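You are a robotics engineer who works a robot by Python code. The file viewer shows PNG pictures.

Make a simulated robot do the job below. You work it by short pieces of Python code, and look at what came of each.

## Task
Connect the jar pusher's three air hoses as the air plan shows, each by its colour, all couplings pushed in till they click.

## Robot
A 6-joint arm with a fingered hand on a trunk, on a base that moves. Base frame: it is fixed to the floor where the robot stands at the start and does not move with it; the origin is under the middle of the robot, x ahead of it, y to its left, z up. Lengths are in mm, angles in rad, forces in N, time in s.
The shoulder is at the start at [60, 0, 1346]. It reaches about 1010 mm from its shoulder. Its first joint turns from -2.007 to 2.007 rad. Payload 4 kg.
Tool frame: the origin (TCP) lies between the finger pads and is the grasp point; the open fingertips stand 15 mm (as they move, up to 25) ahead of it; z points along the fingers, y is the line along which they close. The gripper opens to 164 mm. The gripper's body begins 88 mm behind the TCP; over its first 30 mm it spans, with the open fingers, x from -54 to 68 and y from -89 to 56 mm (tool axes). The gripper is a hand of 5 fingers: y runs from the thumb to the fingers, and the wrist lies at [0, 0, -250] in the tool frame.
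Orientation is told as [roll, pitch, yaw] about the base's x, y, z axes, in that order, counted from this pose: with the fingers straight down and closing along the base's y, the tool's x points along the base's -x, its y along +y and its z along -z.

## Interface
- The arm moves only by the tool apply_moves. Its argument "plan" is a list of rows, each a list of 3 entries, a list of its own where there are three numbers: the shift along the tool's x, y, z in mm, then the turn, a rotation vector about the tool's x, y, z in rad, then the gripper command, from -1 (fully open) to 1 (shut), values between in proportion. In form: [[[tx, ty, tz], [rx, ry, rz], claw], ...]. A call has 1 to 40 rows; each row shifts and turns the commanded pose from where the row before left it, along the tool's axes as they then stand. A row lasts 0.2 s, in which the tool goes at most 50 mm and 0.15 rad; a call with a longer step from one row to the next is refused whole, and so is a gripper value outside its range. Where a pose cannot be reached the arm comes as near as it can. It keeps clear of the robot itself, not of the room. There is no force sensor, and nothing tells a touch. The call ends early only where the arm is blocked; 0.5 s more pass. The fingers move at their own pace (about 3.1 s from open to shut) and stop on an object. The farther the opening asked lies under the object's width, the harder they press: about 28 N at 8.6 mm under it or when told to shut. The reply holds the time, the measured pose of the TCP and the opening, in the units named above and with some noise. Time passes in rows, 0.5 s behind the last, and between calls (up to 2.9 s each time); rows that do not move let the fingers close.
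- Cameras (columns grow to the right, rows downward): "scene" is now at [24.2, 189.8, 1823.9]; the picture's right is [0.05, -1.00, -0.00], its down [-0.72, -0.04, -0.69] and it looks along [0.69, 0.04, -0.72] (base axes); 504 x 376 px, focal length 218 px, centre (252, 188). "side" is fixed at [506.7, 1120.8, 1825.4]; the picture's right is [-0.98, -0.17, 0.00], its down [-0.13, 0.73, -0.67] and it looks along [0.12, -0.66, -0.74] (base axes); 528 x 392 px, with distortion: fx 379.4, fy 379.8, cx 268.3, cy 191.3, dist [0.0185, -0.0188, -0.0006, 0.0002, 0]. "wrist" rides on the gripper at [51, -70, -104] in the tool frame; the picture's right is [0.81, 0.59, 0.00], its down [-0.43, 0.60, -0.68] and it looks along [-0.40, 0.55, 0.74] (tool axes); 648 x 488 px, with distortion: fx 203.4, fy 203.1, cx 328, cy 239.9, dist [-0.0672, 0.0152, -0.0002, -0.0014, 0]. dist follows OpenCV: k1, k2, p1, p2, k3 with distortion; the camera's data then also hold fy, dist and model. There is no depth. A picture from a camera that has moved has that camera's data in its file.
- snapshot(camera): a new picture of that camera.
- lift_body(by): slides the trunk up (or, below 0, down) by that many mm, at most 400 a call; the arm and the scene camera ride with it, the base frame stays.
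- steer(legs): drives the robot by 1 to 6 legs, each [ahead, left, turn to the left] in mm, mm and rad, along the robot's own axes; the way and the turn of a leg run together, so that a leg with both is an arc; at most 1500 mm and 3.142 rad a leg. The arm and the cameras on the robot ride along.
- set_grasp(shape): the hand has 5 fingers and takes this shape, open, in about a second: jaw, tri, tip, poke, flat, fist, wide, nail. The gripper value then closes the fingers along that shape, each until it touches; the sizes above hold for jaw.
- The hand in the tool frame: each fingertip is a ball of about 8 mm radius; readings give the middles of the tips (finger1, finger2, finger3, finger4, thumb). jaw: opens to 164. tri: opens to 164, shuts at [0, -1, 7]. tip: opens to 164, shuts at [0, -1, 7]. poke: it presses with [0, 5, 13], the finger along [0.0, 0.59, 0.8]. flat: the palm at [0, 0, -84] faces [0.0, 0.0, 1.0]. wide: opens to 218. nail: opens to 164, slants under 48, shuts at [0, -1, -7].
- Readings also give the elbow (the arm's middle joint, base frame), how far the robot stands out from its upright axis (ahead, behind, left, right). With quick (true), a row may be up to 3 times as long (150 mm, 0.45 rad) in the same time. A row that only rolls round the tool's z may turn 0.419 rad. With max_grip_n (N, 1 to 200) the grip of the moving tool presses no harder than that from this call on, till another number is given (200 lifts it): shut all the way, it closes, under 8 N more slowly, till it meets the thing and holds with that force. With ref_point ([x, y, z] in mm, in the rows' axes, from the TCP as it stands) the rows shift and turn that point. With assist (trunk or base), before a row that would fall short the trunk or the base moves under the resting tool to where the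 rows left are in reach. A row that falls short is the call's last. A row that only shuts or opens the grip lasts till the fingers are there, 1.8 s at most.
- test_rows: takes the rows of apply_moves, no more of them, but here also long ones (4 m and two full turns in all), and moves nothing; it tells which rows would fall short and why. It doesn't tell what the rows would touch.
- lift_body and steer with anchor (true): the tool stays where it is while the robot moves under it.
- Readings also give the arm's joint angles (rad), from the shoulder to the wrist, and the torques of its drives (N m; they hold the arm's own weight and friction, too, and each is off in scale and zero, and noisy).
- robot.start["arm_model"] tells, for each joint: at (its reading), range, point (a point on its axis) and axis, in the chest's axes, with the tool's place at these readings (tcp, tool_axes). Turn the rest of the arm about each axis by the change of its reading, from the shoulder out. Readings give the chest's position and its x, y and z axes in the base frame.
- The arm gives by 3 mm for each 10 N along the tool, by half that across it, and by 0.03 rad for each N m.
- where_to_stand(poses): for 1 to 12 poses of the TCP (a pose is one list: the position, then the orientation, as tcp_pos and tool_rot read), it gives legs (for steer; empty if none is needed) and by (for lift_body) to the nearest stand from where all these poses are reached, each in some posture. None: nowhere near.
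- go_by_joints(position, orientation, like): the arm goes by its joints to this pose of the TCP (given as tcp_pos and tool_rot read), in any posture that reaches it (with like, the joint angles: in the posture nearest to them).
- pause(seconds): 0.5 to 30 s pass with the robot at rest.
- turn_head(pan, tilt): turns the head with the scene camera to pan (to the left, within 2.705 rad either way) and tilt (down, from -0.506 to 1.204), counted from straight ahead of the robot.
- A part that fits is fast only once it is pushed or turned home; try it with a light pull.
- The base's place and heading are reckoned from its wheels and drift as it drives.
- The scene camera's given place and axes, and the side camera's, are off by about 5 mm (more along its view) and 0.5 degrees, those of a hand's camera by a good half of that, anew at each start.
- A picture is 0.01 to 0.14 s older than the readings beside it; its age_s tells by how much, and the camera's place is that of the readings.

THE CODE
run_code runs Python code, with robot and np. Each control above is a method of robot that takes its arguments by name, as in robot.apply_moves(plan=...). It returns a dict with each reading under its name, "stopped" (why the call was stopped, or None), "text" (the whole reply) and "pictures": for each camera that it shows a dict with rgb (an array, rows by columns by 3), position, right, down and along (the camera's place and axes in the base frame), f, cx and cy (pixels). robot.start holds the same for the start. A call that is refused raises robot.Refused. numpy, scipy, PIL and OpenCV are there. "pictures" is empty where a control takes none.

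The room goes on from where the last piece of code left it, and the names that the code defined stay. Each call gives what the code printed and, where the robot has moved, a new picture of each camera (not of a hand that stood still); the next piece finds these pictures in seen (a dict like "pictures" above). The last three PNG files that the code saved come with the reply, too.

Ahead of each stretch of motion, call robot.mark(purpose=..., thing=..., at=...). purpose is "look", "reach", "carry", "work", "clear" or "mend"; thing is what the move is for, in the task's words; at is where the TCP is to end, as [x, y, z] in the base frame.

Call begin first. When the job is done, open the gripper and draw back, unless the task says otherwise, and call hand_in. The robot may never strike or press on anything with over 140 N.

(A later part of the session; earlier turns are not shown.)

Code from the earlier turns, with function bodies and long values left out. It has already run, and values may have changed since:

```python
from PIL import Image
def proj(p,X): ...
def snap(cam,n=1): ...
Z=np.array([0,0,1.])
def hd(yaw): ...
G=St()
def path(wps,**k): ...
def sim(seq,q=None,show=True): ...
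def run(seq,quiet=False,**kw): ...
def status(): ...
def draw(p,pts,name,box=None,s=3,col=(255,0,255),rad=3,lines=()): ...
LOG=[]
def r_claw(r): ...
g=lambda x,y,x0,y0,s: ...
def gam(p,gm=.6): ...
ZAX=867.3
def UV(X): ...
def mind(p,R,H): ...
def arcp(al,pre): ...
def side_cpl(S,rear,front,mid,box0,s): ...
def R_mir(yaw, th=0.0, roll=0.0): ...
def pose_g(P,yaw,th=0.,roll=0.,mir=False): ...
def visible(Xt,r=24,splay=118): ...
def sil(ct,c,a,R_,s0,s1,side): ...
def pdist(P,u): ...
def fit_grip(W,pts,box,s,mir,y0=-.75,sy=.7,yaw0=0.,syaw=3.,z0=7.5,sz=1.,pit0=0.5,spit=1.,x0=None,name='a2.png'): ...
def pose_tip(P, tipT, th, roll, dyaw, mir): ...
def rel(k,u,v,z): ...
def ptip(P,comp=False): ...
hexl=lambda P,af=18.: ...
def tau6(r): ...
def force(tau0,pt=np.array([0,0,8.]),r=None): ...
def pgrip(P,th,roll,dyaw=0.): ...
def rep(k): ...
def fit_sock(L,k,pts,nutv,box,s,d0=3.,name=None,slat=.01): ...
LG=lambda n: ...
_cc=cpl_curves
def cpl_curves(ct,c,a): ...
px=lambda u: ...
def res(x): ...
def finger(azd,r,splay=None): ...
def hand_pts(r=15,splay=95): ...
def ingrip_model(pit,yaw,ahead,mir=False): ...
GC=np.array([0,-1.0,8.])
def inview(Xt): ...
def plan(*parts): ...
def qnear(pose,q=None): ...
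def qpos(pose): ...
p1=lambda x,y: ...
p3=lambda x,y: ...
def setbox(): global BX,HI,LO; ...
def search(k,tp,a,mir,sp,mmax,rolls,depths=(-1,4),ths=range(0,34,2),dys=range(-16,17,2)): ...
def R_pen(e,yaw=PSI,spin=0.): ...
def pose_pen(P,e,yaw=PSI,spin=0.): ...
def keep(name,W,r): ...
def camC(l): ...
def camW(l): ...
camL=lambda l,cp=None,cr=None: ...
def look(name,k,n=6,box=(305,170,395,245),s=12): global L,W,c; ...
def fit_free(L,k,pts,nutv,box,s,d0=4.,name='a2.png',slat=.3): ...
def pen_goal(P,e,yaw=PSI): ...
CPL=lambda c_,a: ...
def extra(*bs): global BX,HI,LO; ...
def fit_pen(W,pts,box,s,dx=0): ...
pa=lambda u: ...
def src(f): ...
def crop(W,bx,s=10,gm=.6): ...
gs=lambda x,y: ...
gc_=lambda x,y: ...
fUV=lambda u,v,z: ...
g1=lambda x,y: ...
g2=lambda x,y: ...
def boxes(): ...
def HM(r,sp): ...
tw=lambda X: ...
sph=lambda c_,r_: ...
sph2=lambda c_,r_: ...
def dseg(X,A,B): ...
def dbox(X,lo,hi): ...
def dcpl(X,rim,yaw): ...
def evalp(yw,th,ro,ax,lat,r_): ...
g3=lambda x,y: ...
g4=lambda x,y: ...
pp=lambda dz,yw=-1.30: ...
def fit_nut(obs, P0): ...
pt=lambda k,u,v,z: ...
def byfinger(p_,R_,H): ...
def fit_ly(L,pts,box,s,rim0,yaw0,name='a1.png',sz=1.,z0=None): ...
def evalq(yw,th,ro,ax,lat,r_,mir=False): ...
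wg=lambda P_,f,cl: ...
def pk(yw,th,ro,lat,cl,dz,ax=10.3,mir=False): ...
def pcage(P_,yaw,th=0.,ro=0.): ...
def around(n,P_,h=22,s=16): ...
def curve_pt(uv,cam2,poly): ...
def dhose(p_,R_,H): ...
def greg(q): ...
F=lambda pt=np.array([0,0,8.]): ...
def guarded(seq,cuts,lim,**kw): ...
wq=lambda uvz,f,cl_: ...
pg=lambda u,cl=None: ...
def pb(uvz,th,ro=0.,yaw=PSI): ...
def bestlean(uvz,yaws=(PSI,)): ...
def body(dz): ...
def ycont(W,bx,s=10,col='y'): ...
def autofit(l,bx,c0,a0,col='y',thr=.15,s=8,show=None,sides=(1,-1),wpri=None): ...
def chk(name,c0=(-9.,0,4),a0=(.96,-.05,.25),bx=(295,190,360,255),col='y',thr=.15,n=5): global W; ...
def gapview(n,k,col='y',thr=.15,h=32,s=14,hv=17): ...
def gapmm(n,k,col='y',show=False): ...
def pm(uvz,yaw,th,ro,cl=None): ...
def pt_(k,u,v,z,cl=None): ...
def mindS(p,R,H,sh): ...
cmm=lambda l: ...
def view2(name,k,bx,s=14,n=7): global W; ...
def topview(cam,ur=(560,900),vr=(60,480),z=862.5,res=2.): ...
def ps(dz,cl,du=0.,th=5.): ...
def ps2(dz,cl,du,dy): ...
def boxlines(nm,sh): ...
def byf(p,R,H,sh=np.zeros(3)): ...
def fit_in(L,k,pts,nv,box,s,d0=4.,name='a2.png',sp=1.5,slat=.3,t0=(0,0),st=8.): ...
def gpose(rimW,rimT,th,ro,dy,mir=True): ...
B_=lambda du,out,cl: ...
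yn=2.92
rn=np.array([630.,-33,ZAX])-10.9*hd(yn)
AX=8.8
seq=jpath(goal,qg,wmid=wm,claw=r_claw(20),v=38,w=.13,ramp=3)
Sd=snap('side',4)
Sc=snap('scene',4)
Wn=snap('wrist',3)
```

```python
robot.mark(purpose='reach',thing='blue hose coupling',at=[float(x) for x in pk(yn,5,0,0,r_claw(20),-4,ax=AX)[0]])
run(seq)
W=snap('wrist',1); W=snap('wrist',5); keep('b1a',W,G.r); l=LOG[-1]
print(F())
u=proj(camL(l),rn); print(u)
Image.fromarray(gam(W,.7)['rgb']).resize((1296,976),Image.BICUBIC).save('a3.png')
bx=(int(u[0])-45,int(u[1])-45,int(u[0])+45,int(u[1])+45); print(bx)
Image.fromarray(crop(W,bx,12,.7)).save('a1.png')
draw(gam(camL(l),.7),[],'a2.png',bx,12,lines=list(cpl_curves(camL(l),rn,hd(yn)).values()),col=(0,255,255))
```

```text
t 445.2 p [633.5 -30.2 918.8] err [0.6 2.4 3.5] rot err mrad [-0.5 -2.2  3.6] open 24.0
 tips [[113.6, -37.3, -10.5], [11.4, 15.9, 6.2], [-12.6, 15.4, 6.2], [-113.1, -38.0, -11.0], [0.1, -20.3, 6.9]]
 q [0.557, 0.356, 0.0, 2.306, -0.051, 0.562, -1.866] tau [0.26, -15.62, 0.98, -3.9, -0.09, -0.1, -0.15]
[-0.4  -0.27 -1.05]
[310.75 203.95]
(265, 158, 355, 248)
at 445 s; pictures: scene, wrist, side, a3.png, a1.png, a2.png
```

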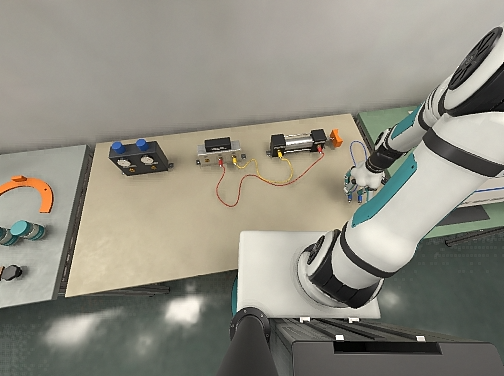

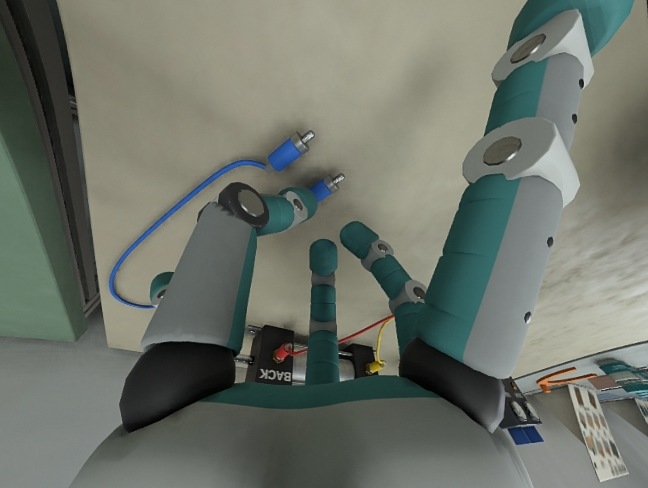

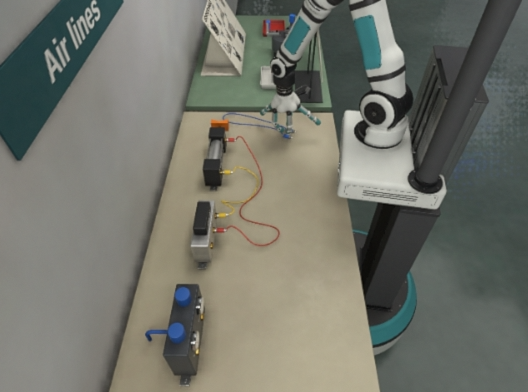

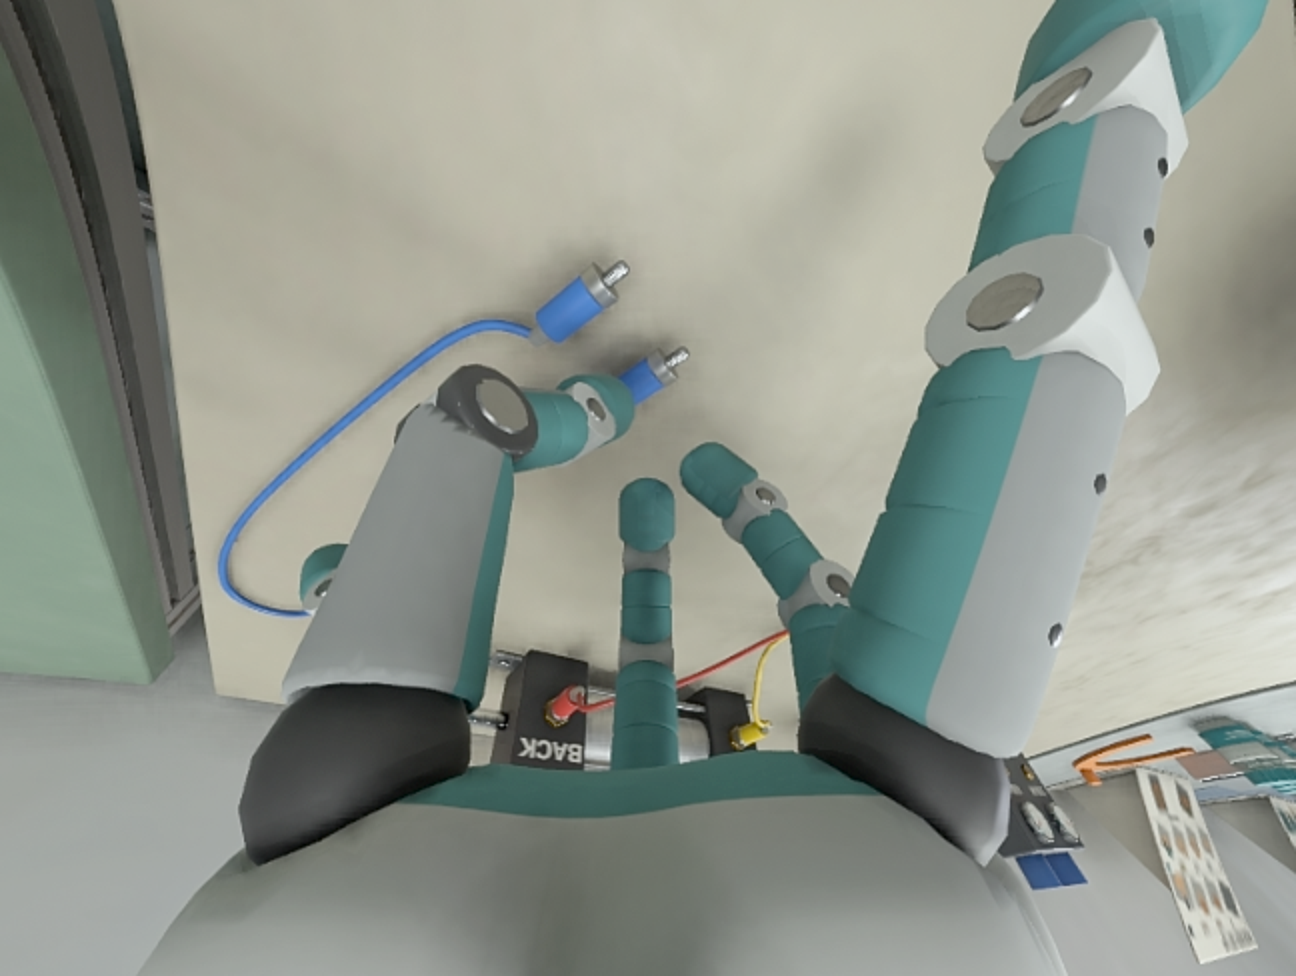

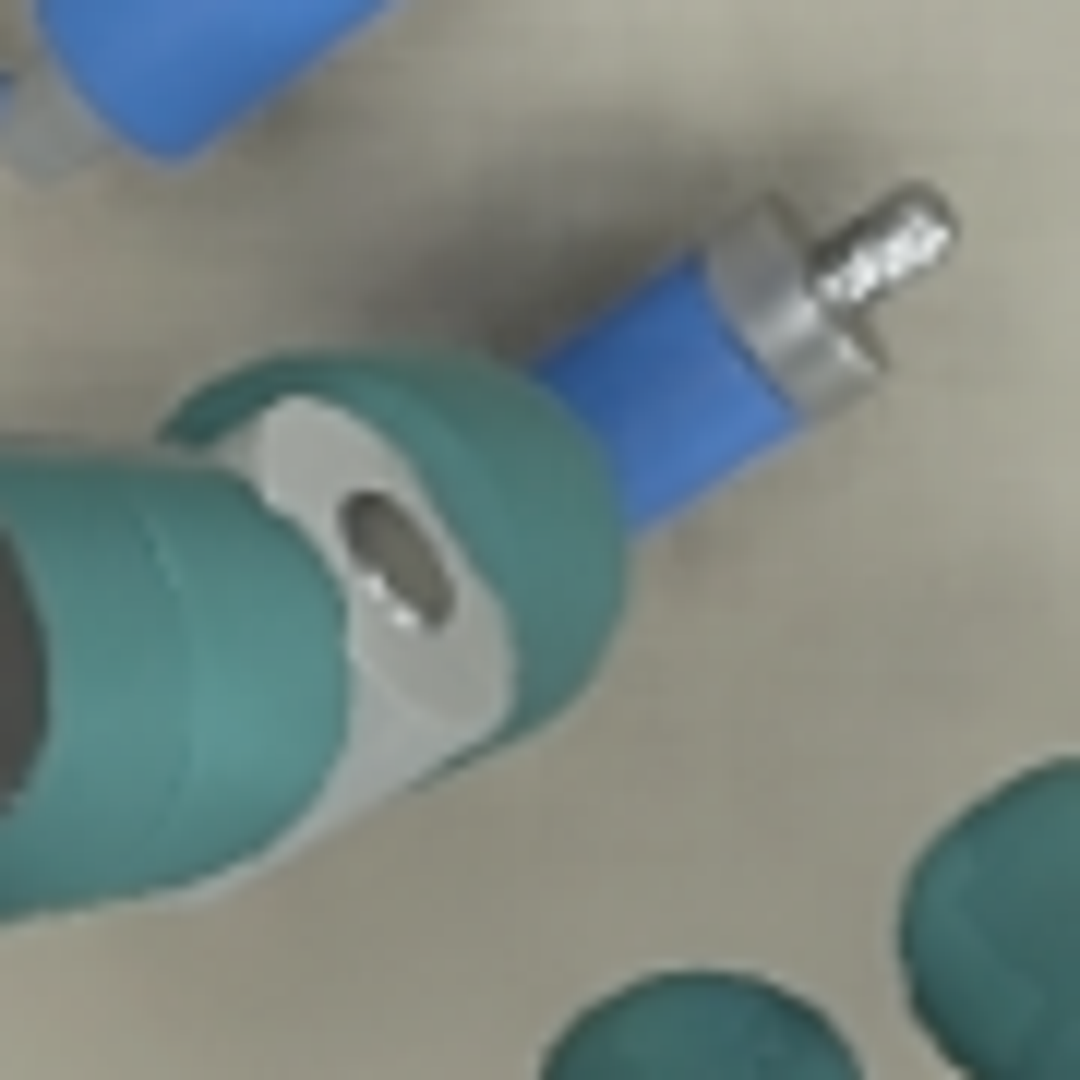

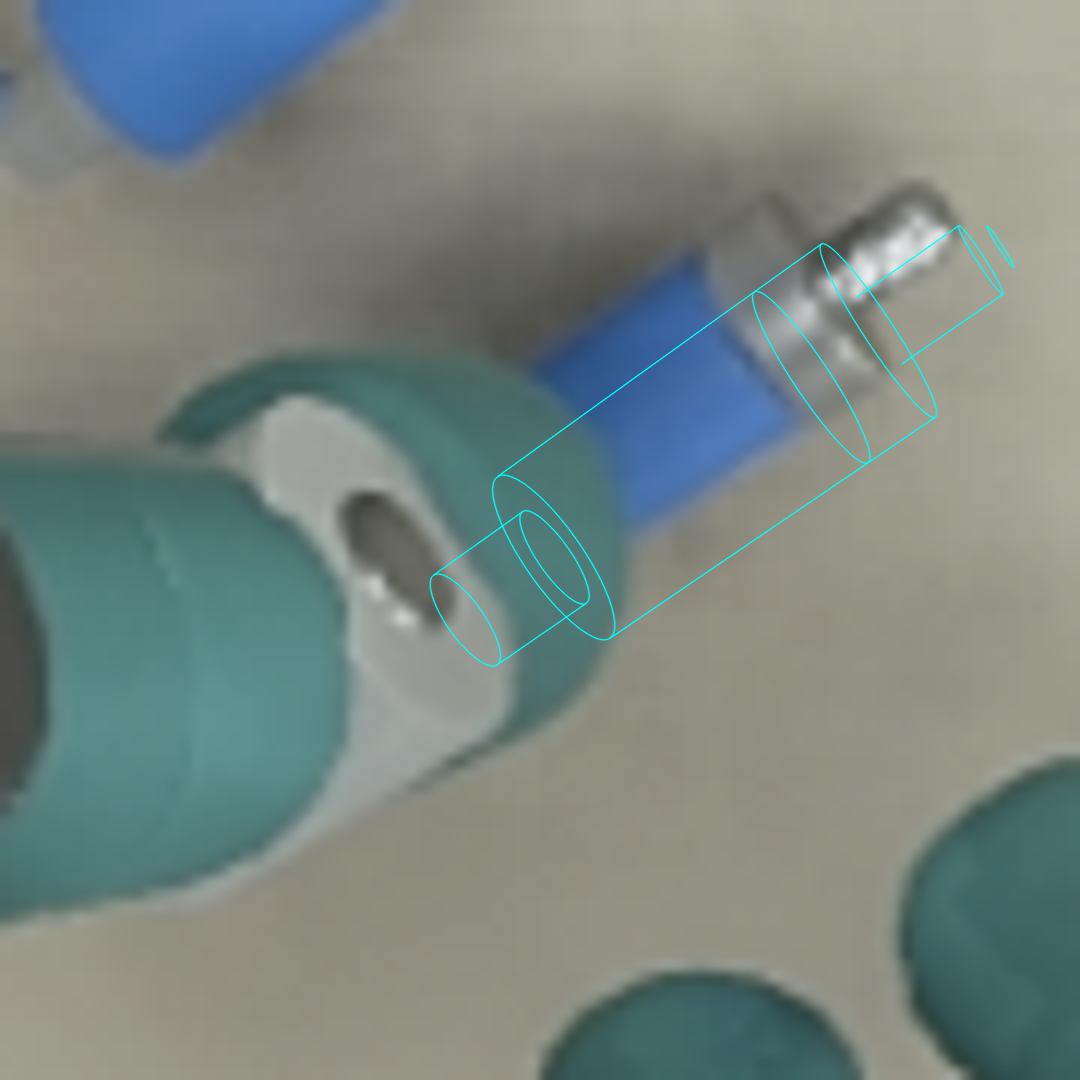

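```python
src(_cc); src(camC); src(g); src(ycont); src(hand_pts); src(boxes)
bx=(255,115,335,195)
Image.fromarray(crop(W,bx,12,.7)).save('a1.png')
```

```text
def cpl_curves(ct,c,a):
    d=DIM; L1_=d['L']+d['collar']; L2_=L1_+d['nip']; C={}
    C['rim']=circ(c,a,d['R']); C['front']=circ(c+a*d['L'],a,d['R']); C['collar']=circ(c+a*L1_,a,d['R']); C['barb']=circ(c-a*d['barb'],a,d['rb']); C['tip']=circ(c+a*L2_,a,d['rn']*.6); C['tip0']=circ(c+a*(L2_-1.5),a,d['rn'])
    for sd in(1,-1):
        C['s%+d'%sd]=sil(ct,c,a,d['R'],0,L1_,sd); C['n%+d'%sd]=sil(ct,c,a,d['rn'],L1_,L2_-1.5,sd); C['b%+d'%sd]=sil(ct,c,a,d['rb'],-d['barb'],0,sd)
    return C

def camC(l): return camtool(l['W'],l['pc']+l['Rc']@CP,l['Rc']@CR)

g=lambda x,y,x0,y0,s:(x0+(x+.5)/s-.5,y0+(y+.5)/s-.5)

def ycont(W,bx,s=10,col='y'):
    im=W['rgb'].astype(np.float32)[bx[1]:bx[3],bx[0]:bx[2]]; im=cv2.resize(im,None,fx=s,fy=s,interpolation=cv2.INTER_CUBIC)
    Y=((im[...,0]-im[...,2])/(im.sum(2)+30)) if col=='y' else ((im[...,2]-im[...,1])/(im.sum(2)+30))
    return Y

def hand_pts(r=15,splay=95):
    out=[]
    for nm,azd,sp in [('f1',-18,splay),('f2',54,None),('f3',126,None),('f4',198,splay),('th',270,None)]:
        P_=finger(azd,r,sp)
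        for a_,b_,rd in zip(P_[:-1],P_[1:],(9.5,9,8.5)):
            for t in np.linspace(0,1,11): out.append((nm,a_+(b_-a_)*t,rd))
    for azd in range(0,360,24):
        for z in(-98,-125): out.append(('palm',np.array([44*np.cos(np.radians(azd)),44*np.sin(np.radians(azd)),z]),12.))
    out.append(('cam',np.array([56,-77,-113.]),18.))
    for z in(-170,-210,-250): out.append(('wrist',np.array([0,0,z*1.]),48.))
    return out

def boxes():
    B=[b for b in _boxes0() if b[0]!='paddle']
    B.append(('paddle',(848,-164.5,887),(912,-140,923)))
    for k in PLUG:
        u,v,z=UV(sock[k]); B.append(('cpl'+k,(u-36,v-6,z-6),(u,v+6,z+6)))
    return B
at 445 s; pictures: a1.png
```

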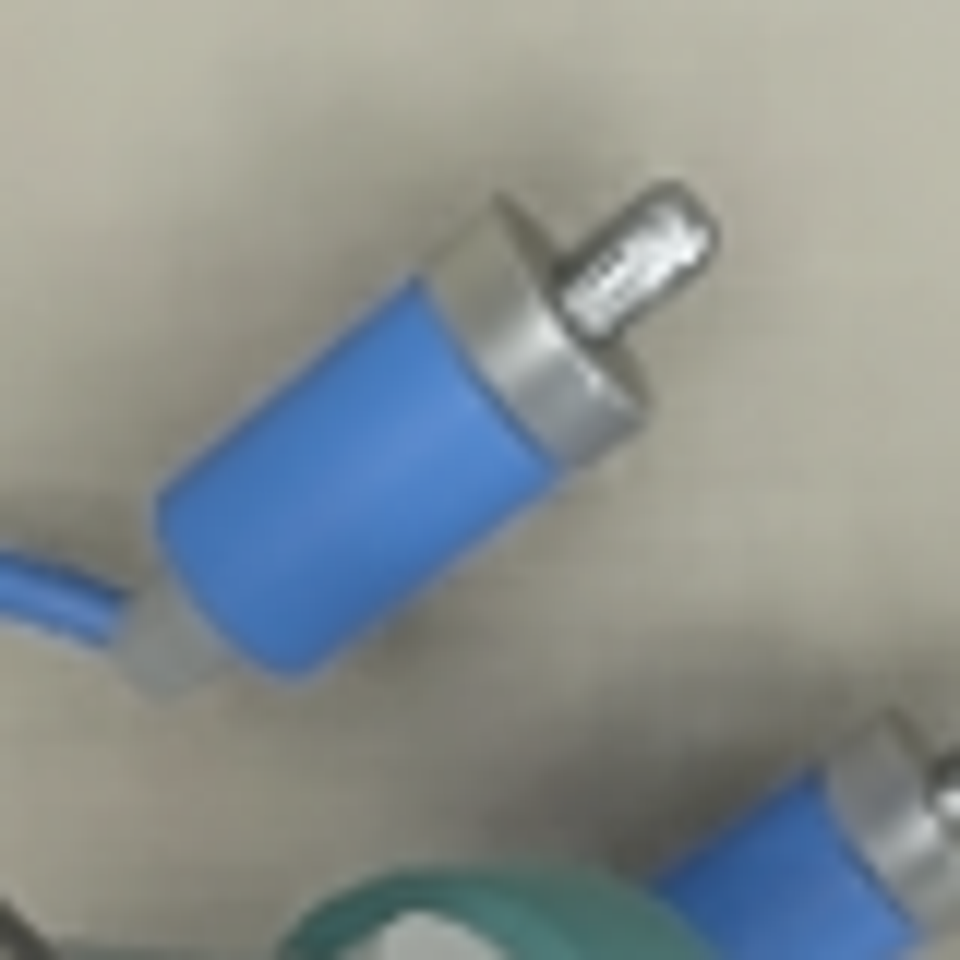

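```python
ptsY={'s':[(200,459),(300,372),(400,287),(480,212),(330,660),(430,580),(530,497),(620,440)],'rim':[(157,540),(190,605),(240,660),(290,682)],'front':[(435,315),(478,385),(530,443)],'n':[(590,232),(640,194),(640,318),(695,270)],'tip':[(700,200)]}
rY,yY=fit_ly(l,ptsY,(255,115,335,195),12,np.array([630,-75,ZAX]),2.9,name='a2.png')
ptsX={'s':[(560,348),(620,300),(680,255),(740,212),(660,524),(720,480),(790,435),(860,395)],'front':[(712,290),(745,345),(785,397)],'n':[(835,228),(880,195),(880,310),(935,268)],'tip':[(945,203)]}
rn,yn=fit_ly(l,ptsX,(265,158,355,248),12,rn,yn,name='a1.png')
# previous picks for reference
for n in ['y3a','y3b','y3c','y3d4','y3d11','y3e','y3f','y4a','y4b','y4c','y4d']:
    L_=LG(n); print(n,L_['pc']+L_['Rc']@GC,'err',L_['p']-L_['pc'],np.round(L_['tips'],1).tolist())
```

```text
rim [632.19 -76.75 866.27] uv [ 612.06 -175.88  866.27] yaw 2.910 cost 4.6
rim [640.4  -40.7  867.44] uv [ 625.87 -141.58  867.44] yaw 2.898 cost 2.7
y3a [ 953.46  113.39 1482.59] err [1.76 1.84 2.97] [[88.7, -28.3, 5.4], [5.0, 11.1, 6.3], [-7.6, 10.3, 5.0], [-88.7, -29.1, 5.6], [-0.2, -12.9, 5.0]]
y3b [787.27 233.51 899.  ] err [-0.12  1.15  4.6 ] [[88.7, -28.3, 5.4], [5.0, 11.1, 6.3], [-5.6, 10.8, 5.4], [-88.7, -29.1, 5.6], [-0.2, -12.9, 5.0]]
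y3c [794.67 234.7  899.6 ] err [-1.43  1.76  3.3 ] [[88.7, -28.3, 5.4], [5.1, 10.7, 5.7], [-6.8, 10.0, 5.8], [-88.7, -29.1, 5.6], [-0.2, -12.9, 5.0]]
y3d4 [801.58 235.81 899.6 ] err [-4.64  0.75  3.5 ] [[88.7, -28.3, 5.4], [3.7, 11.5, 4.4], [-8.8, 9.7, 5.4], [-88.7, -29.1, 5.6], [0.0, -12.7, 6.3]]
y3d11 [808.5  236.91 899.6 ] err [-7.85 -0.46  3.  ] [[88.7, -28.3, 5.4], [2.8, 11.3, 5.1], [-9.9, 8.9, 6.0], [-88.7, -29.1, 5.6], [0.0, -12.7, 6.3]]
y3e [808.5  236.91 899.6 ] err [-7.85 -0.46  3.  ] [[88.7, -28.3, 5.4], [2.8, 11.3, 5.1], [-9.9, 8.9, 6.0], [-88.7, -29.1, 5.6], [0.0, -12.7, 6.3]]
y3f [800.03 233.49 901.33] err [-1.05  2.65  2.2 ] [[88.7, -28.3, 5.4], [3.5, 10.4, 4.4], [-9.3, 9.8, 6.2], [-88.7, -29.1, 5.6], [0.0, -12.7, 6.3]]
y4a [615.11 522.46 907.3 ] err [-1.08  1.93  2.23] [[112.5, -36.4, -11.4], [13.1, 19.3, 7.2], [-13.5, 18.4, 5.4], [-113.1, -36.2, -11.6], [0.0, -23.3, 6.1]]
y4b [608.41 523.32 880.49] err [0.42 1.86 3.34] [[112.5, -36.4, -11.4], [13.1, 19.3, 7.2], [-13.5, 18.4, 5.4], [-113.1, -36.2, -11.6], [0.0, -23.3, 6.1]]
y4c [607.79 524.09 863.7 ] err [-1.44  1.67  5.53] [[112.5, -36.4, -11.4], [13.3, 18.1, 6.1], [-13.5, 18.4, 5.4], [-113.1, -36.2, -11.6], [0.0, -23.3, 6.1]]
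y4d [607.79 524.09 863.  ] err [0.16 1.57 4.43] [[99.2, -31.9, 1.0], [8.3, 12.3, 3.9], [-7.6, 11.7, 3.1], [-90.1, -28.8, 5.1], [0.0, -12.6, 4.0]]
at 445 s; pictures: a2.png, a1.png
```

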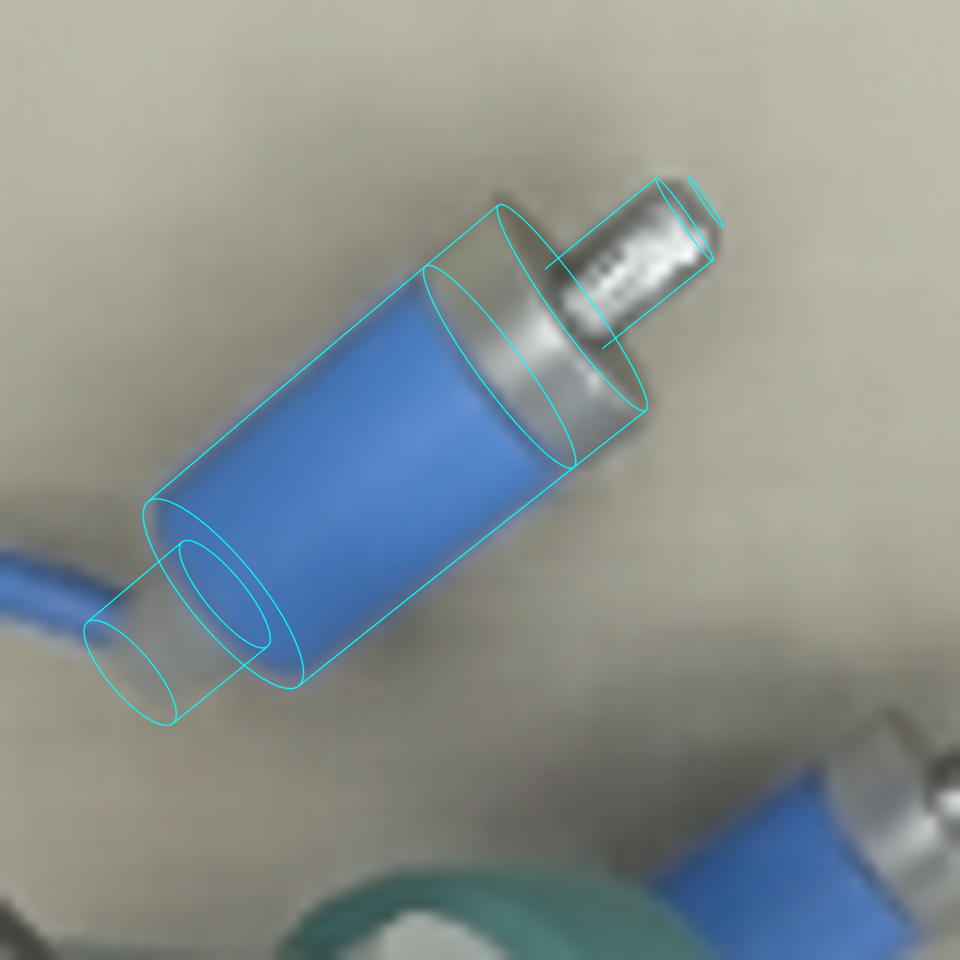

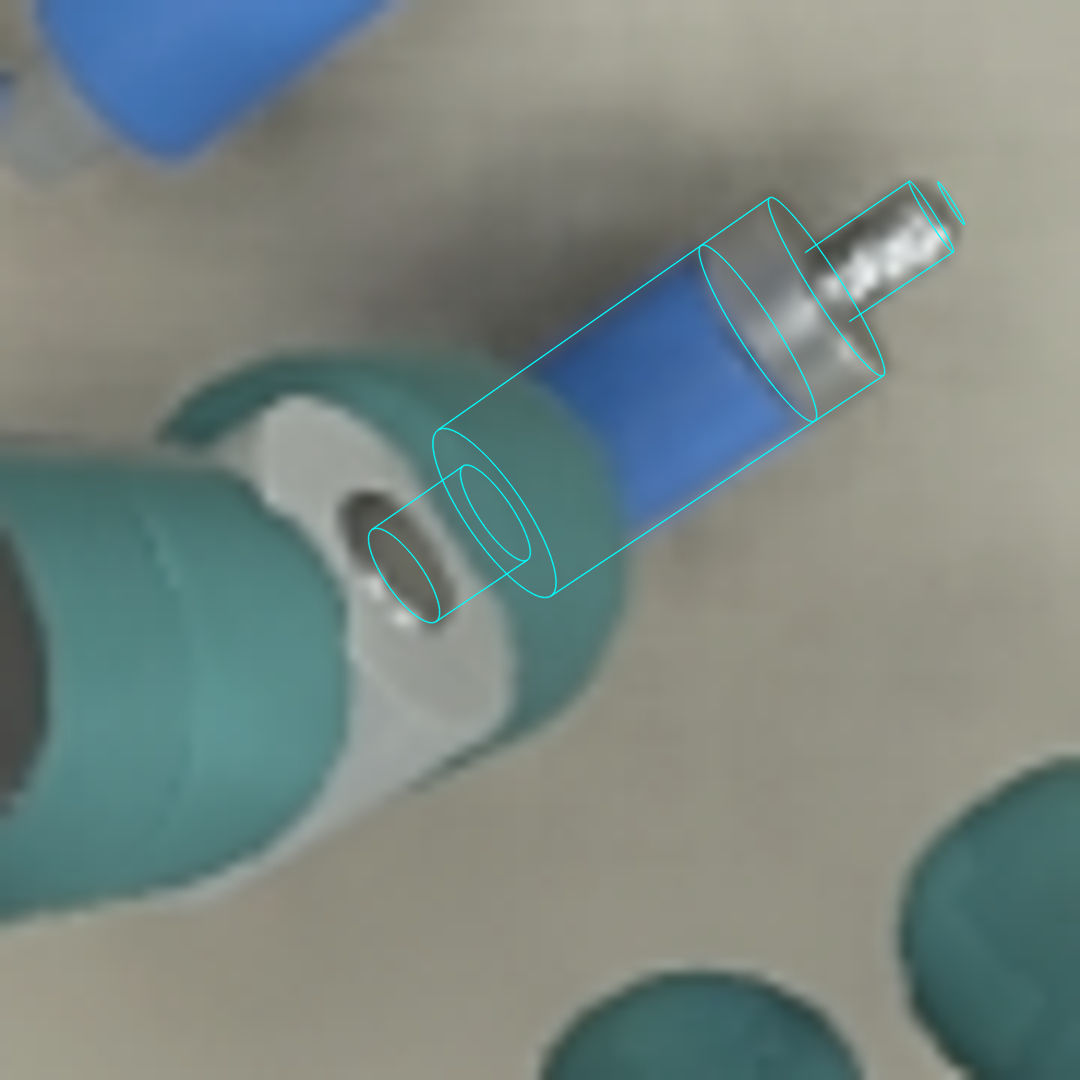

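```python
run(path([pk(yn,5,0,0,r_claw(20),13,ax=AX)],v=14,w=.08,ramp=1))
W=snap('wrist',1); W=snap('wrist',5); keep('b1b',W,G.r); l=LOG[-1]; print(F())
bx=(285,165,365,245)
Image.fromarray(crop(W,bx,12,.7)).save('a1.png')
draw(gam(camL(l),.7),[],'a2.png',bx,12,lines=list(cpl_curves(camL(l),rn,hd(yn)).values()),col=(0,255,255))
```

```text
t 446.1 p [633.3 -34.1 891.9] err [0.5 3.7 3.5] rot err mrad [1.1 0.5 3.2] open 24.0
 tips [[113.6, -37.3, -10.5], [11.4, 15.9, 6.2], [-12.6, 15.4, 6.2], [-113.1, -38.0, -11.0], [0.1, -20.3, 6.9]]
 q [0.571, 0.436, 0.0, 2.285, -0.058, 0.506, -1.85] tau [0.44, -17.98, 1.12, -3.57, -0.13, -0.09, -0.17]
[-0.56 -0.53  1.27]
at 446 s; pictures: scene, wrist, side, a1.png, a2.png
```

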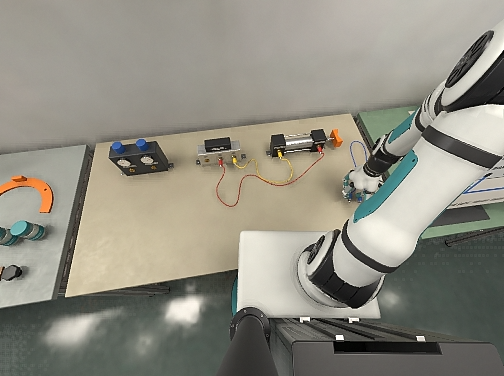

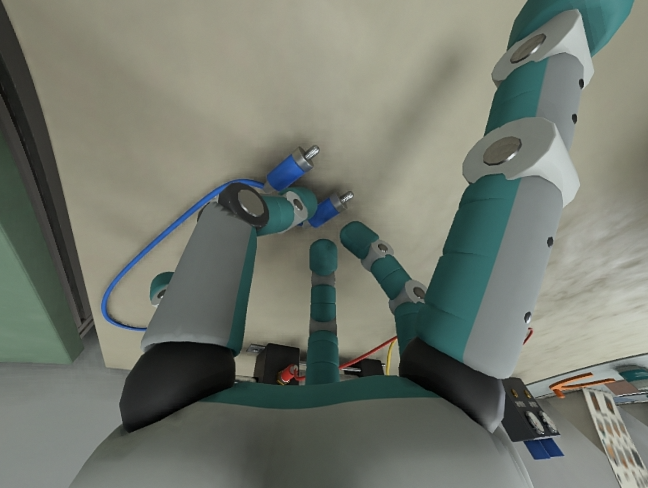

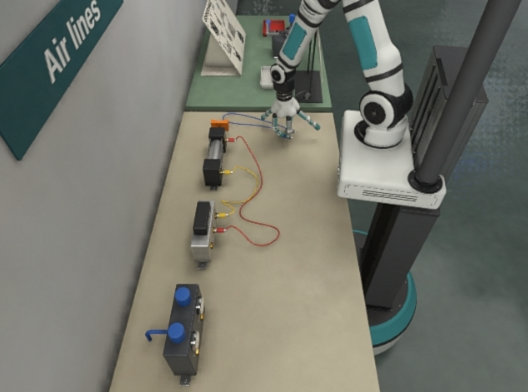

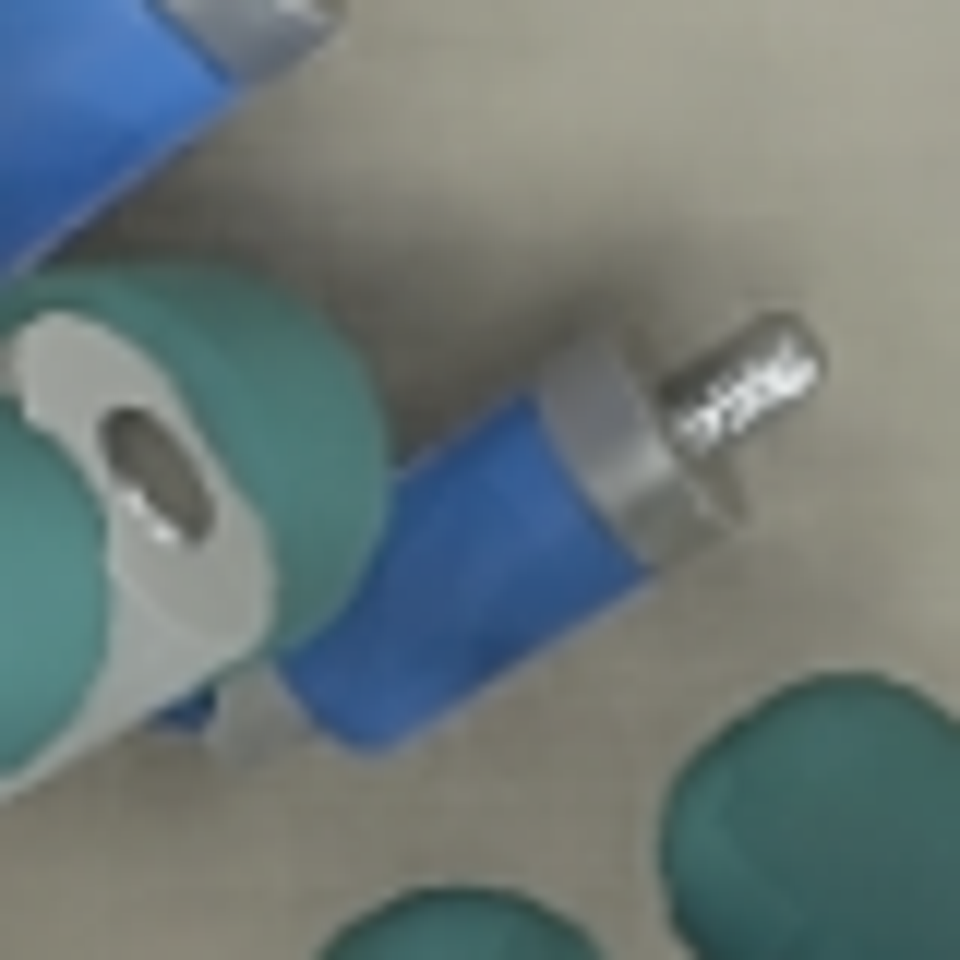

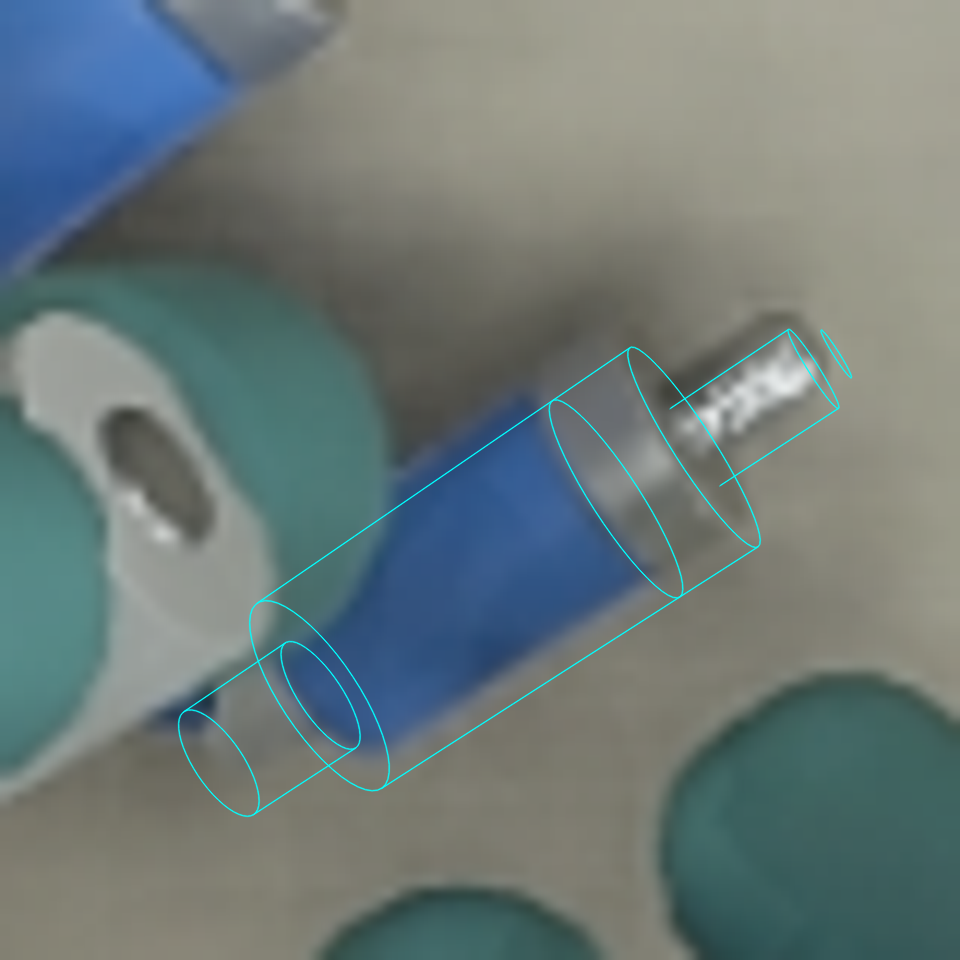

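```python
ptsX={'s':[(410,468),(460,432),(520,391),(590,340),(420,735),(500,680),(570,628),(640,582),(720,540)],'front':[(543,420),(580,485),(630,550)],'rim':[(290,685),(325,735),(365,757)],'n':[(680,368),(735,328),(745,443),(800,404)],'tip':[(808,333)]}
rn2,yn2=fit_ly(l,ptsX,bx,12,rn,yn,name='a1.png',sz=3.)
rn3,yn3=fit_ly(l,ptsX,bx,12,rn,yn,name='a2.png',sz=.7)
for n in ('b1a','b1b'):
    L_=LG(n); print(L_['p']-L_['pc'])
print(G.r['text'])
```

```text
rim [641.29 -40.27 863.04] uv [ 626.82 -141.3   863.04] yaw 2.900 cost 4.9
rim [640.12 -41.72 865.9 ] uv [ 625.44 -142.54  865.9 ] yaw 2.894 cost 10.7
[0.55 2.44 3.53]
[0.53 3.68 3.49]
time_s: 446.1
tcp_pos: [633.3, -34.1, 891.9]
tool_rot: [0.001, 0.088, -0.24]
opening: 24.0
shape: tri
fingertips: [[113.6, -37.3, -10.5], [11.4, 15.9, 6.2], [-12.6, 15.4, 6.2], [-113.1, -38.0, -11.0], [0.1, -20.3, 6.9]]
joint angles: [0.571, 0.436, 0.0, 2.285, -0.058, 0.506, -1.85]
joint torques: [0.44, -17.98, 1.12, -3.57, -0.13, -0.09, -0.17]
elbow: [485.2, 67.1, 1494.5]
joints allow a turn about the tool's z of: [4.712, -1.047]
trunk travel left (down, up): [-718.0, 272.0]
robot x, y, heading: [268.5, 165.3, -0.003]
stands out: [479.0, 344.0, 319.0, 319.0]
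chest position: [270.7, 166.9, 1190.8]
chest axes: [[1.0, -0.0019, -0.0011], [0.0019, 1.0, 0.0001], [0.0011, -0.0001, 1.0]]
head pan, tilt: [-0.002, 1.1]
at 446 s; pictures: a1.png, a2.png
```

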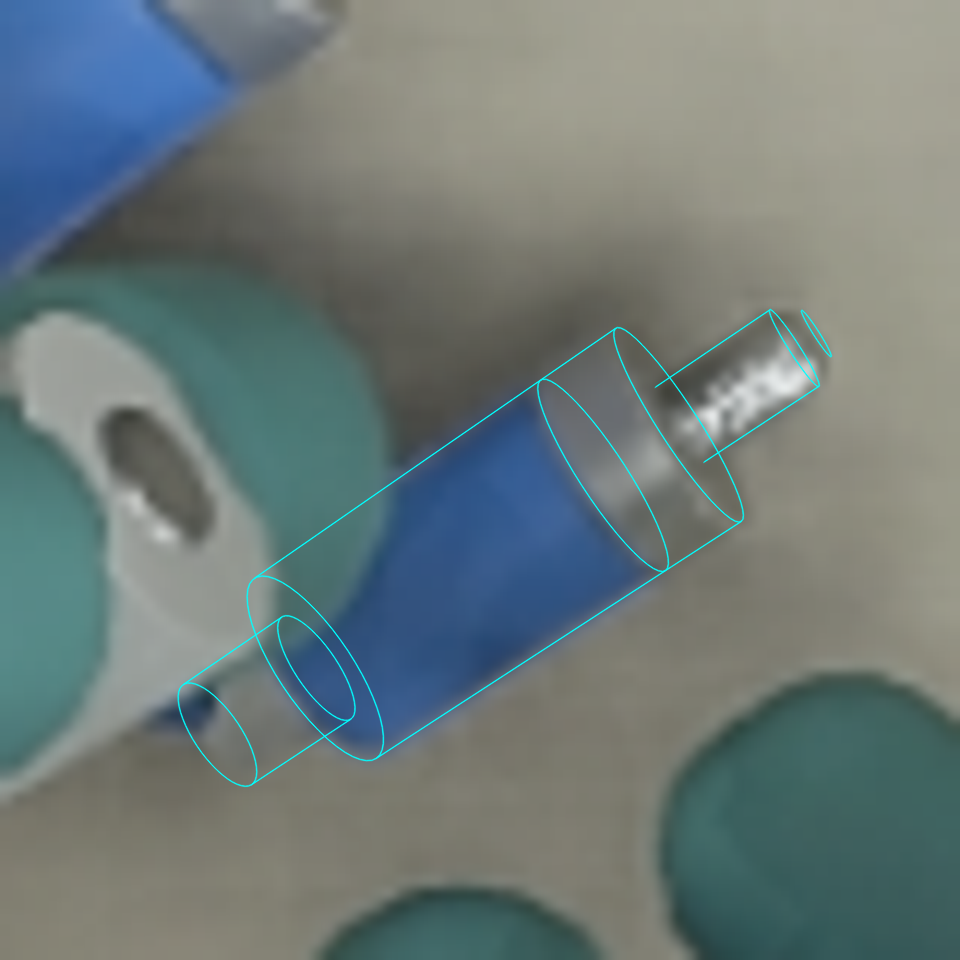

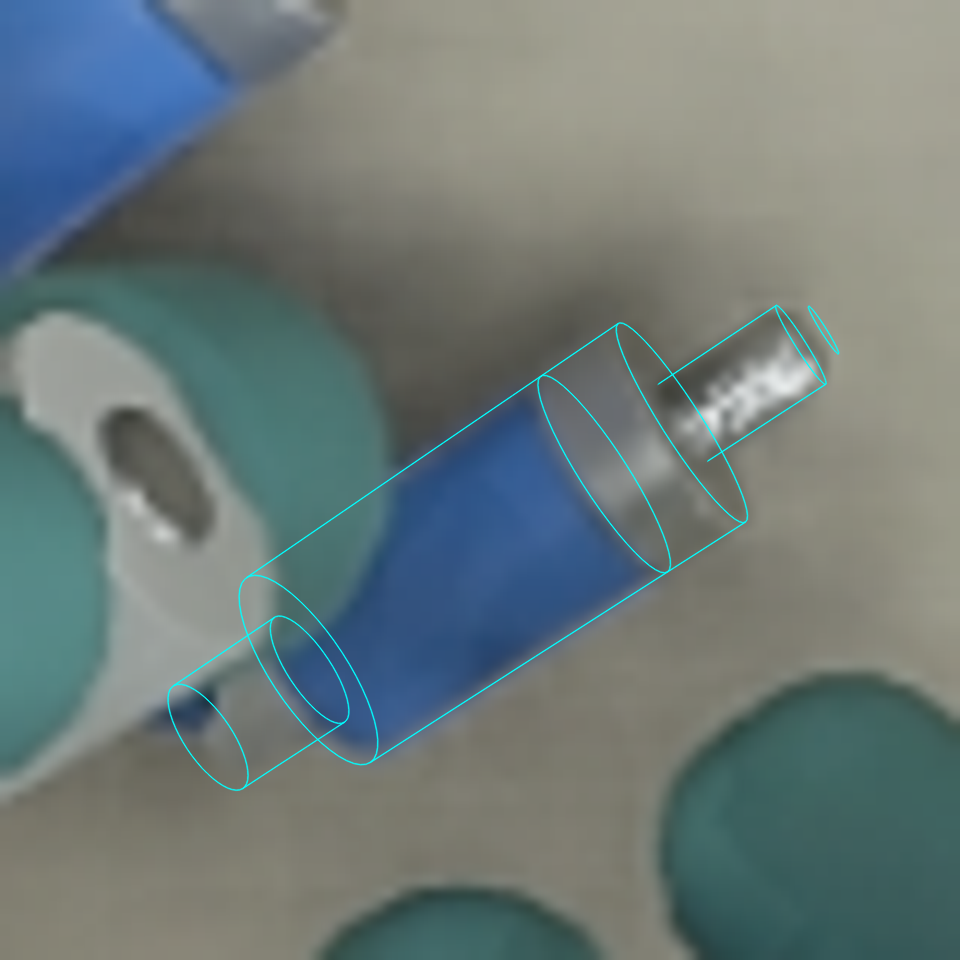

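```python
rn=np.array([640.6,-41.3,ZAX]); yn=2.897
run(path([pk(yn,5,0,0,r_claw(20),-3.8,ax=AX)],v=8,w=.08,ramp=1))
W=snap('wrist',1); W=snap('wrist',5); keep('b1c',W,G.r); l=LOG[-1]; print(F())
bx=(285,175,365,255)
Image.fromarray(crop(W,bx,12,.7)).save('a1.png')
draw(gam(camL(l),.7),[],'a2.png',bx,12,lines=list(cpl_curves(camL(l),rn-2*Z,hd(yn)).values()),col=(0,255,255))
for n in ['y4h','y4i','y4j','y4k','y4l','y4m','y4n','y4o','y4p','y4q']:
    L_=LG(n); print(n,L_['pc']+L_['Rc']@GC,'err',L_['p']-L_['pc'],np.round(L_['tips'],1).tolist())
```

```text
t 447.2 p [634.2 -35.8 876.5] err [1.2 2.6 5. ] rot err mrad [ 0.9 -0.5  2.5] open 24.2
 tips [[113.6, -37.3, -10.5], [11.4, 15.9, 6.2], [-12.6, 15.4, 6.2], [-113.1, -38.0, -11.0], [0.1, -20.3, 6.9]]
 q [0.569, 0.48, 0.0, 2.278, -0.063, 0.464, -1.845] tau [0.25, -15.91, 0.74, -2.07, -0.12, 0.11, -0.15]
[-1.32  0.24 -3.69]
y4h [679.29 424.91 869.5 ] err [1.06 1.21 1.23] [[96.0, -31.7, 1.6], [7.9, 11.3, 4.9], [-7.2, 11.6, 5.3], [-91.8, -30.4, 4.2], [0.3, -12.5, 5.0]]
y4i [677.02 424.55 863.9 ] err [-1.97  0.47  3.93] [[112.3, -36.8, -11.0], [8.7, 14.8, 5.6], [-10.5, 14.2, 6.7], [-108.1, -36.3, -6.9], [0.0, -17.4, 5.5]]
y4j [677.02 424.55 859.8 ] err [1.43 1.57 5.83] [[98.4, -32.3, 0.3], [7.2, 11.1, 3.6], [-8.1, 11.5, 4.9], [-93.5, -30.1, 3.3], [-0.1, -12.9, 4.5]]
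y4k [666.46 422.85 875.3 ] err [1.99 1.47 2.03] [[89.2, -28.5, 4.6], [7.0, 12.3, 4.4], [-8.0, 11.4, 5.8], [-88.6, -28.6, 4.9], [-0.1, -12.9, 4.5]]
y4l [667.94 423.09 862.8 ] err [2.31 3.03 4.63] [[92.4, -30.3, 3.3], [8.8, 13.3, 6.2], [-9.0, 12.8, 5.9], [-91.5, -29.6, 4.6], [0.1, -15.5, 5.6]]
y4m [667.94 423.09 862.8 ] err [0.11 1.73 4.53] [[112.2, -36.2, -11.9], [11.5, 17.0, 5.5], [-13.3, 17.4, 7.1], [-112.2, -35.6, -11.0], [0.5, -22.1, 6.2]]
y4n [670.41 423.49 878.3 ] err [1.56 2.45 2.33] [[88.9, -28.6, 5.2], [8.6, 10.8, 2.9], [-8.0, 10.5, 2.6], [-88.9, -29.2, 5.8], [-0.3, -13.6, 3.3]]
y4o [749.79 420.08 900.09] err [1.3  1.79 2.27] [[88.9, -28.6, 5.2], [6.5, 11.1, 2.1], [-8.3, 10.6, 4.2], [-88.9, -29.2, 5.8], [-0.3, -13.6, 3.3]]
y4p [761.24 424.27 899.94] err [-1.45  0.69  2.12] [[88.9, -28.6, 5.2], [8.8, 9.6, 2.5], [-7.4, 11.8, 3.9], [-88.7, -29.5, 3.3], [0.1, -12.8, 3.9]]
y4q [763.38 423.6  901.44] err [-0.18  1.66  1.92] [[88.9, -28.6, 5.2], [8.8, 9.6, 2.5], [-7.6, 9.9, 4.2], [-88.8, -28.5, 4.9], [0.1, -12.8, 3.9]]
at 447 s; pictures: scene, wrist, side, a1.png, a2.png
```

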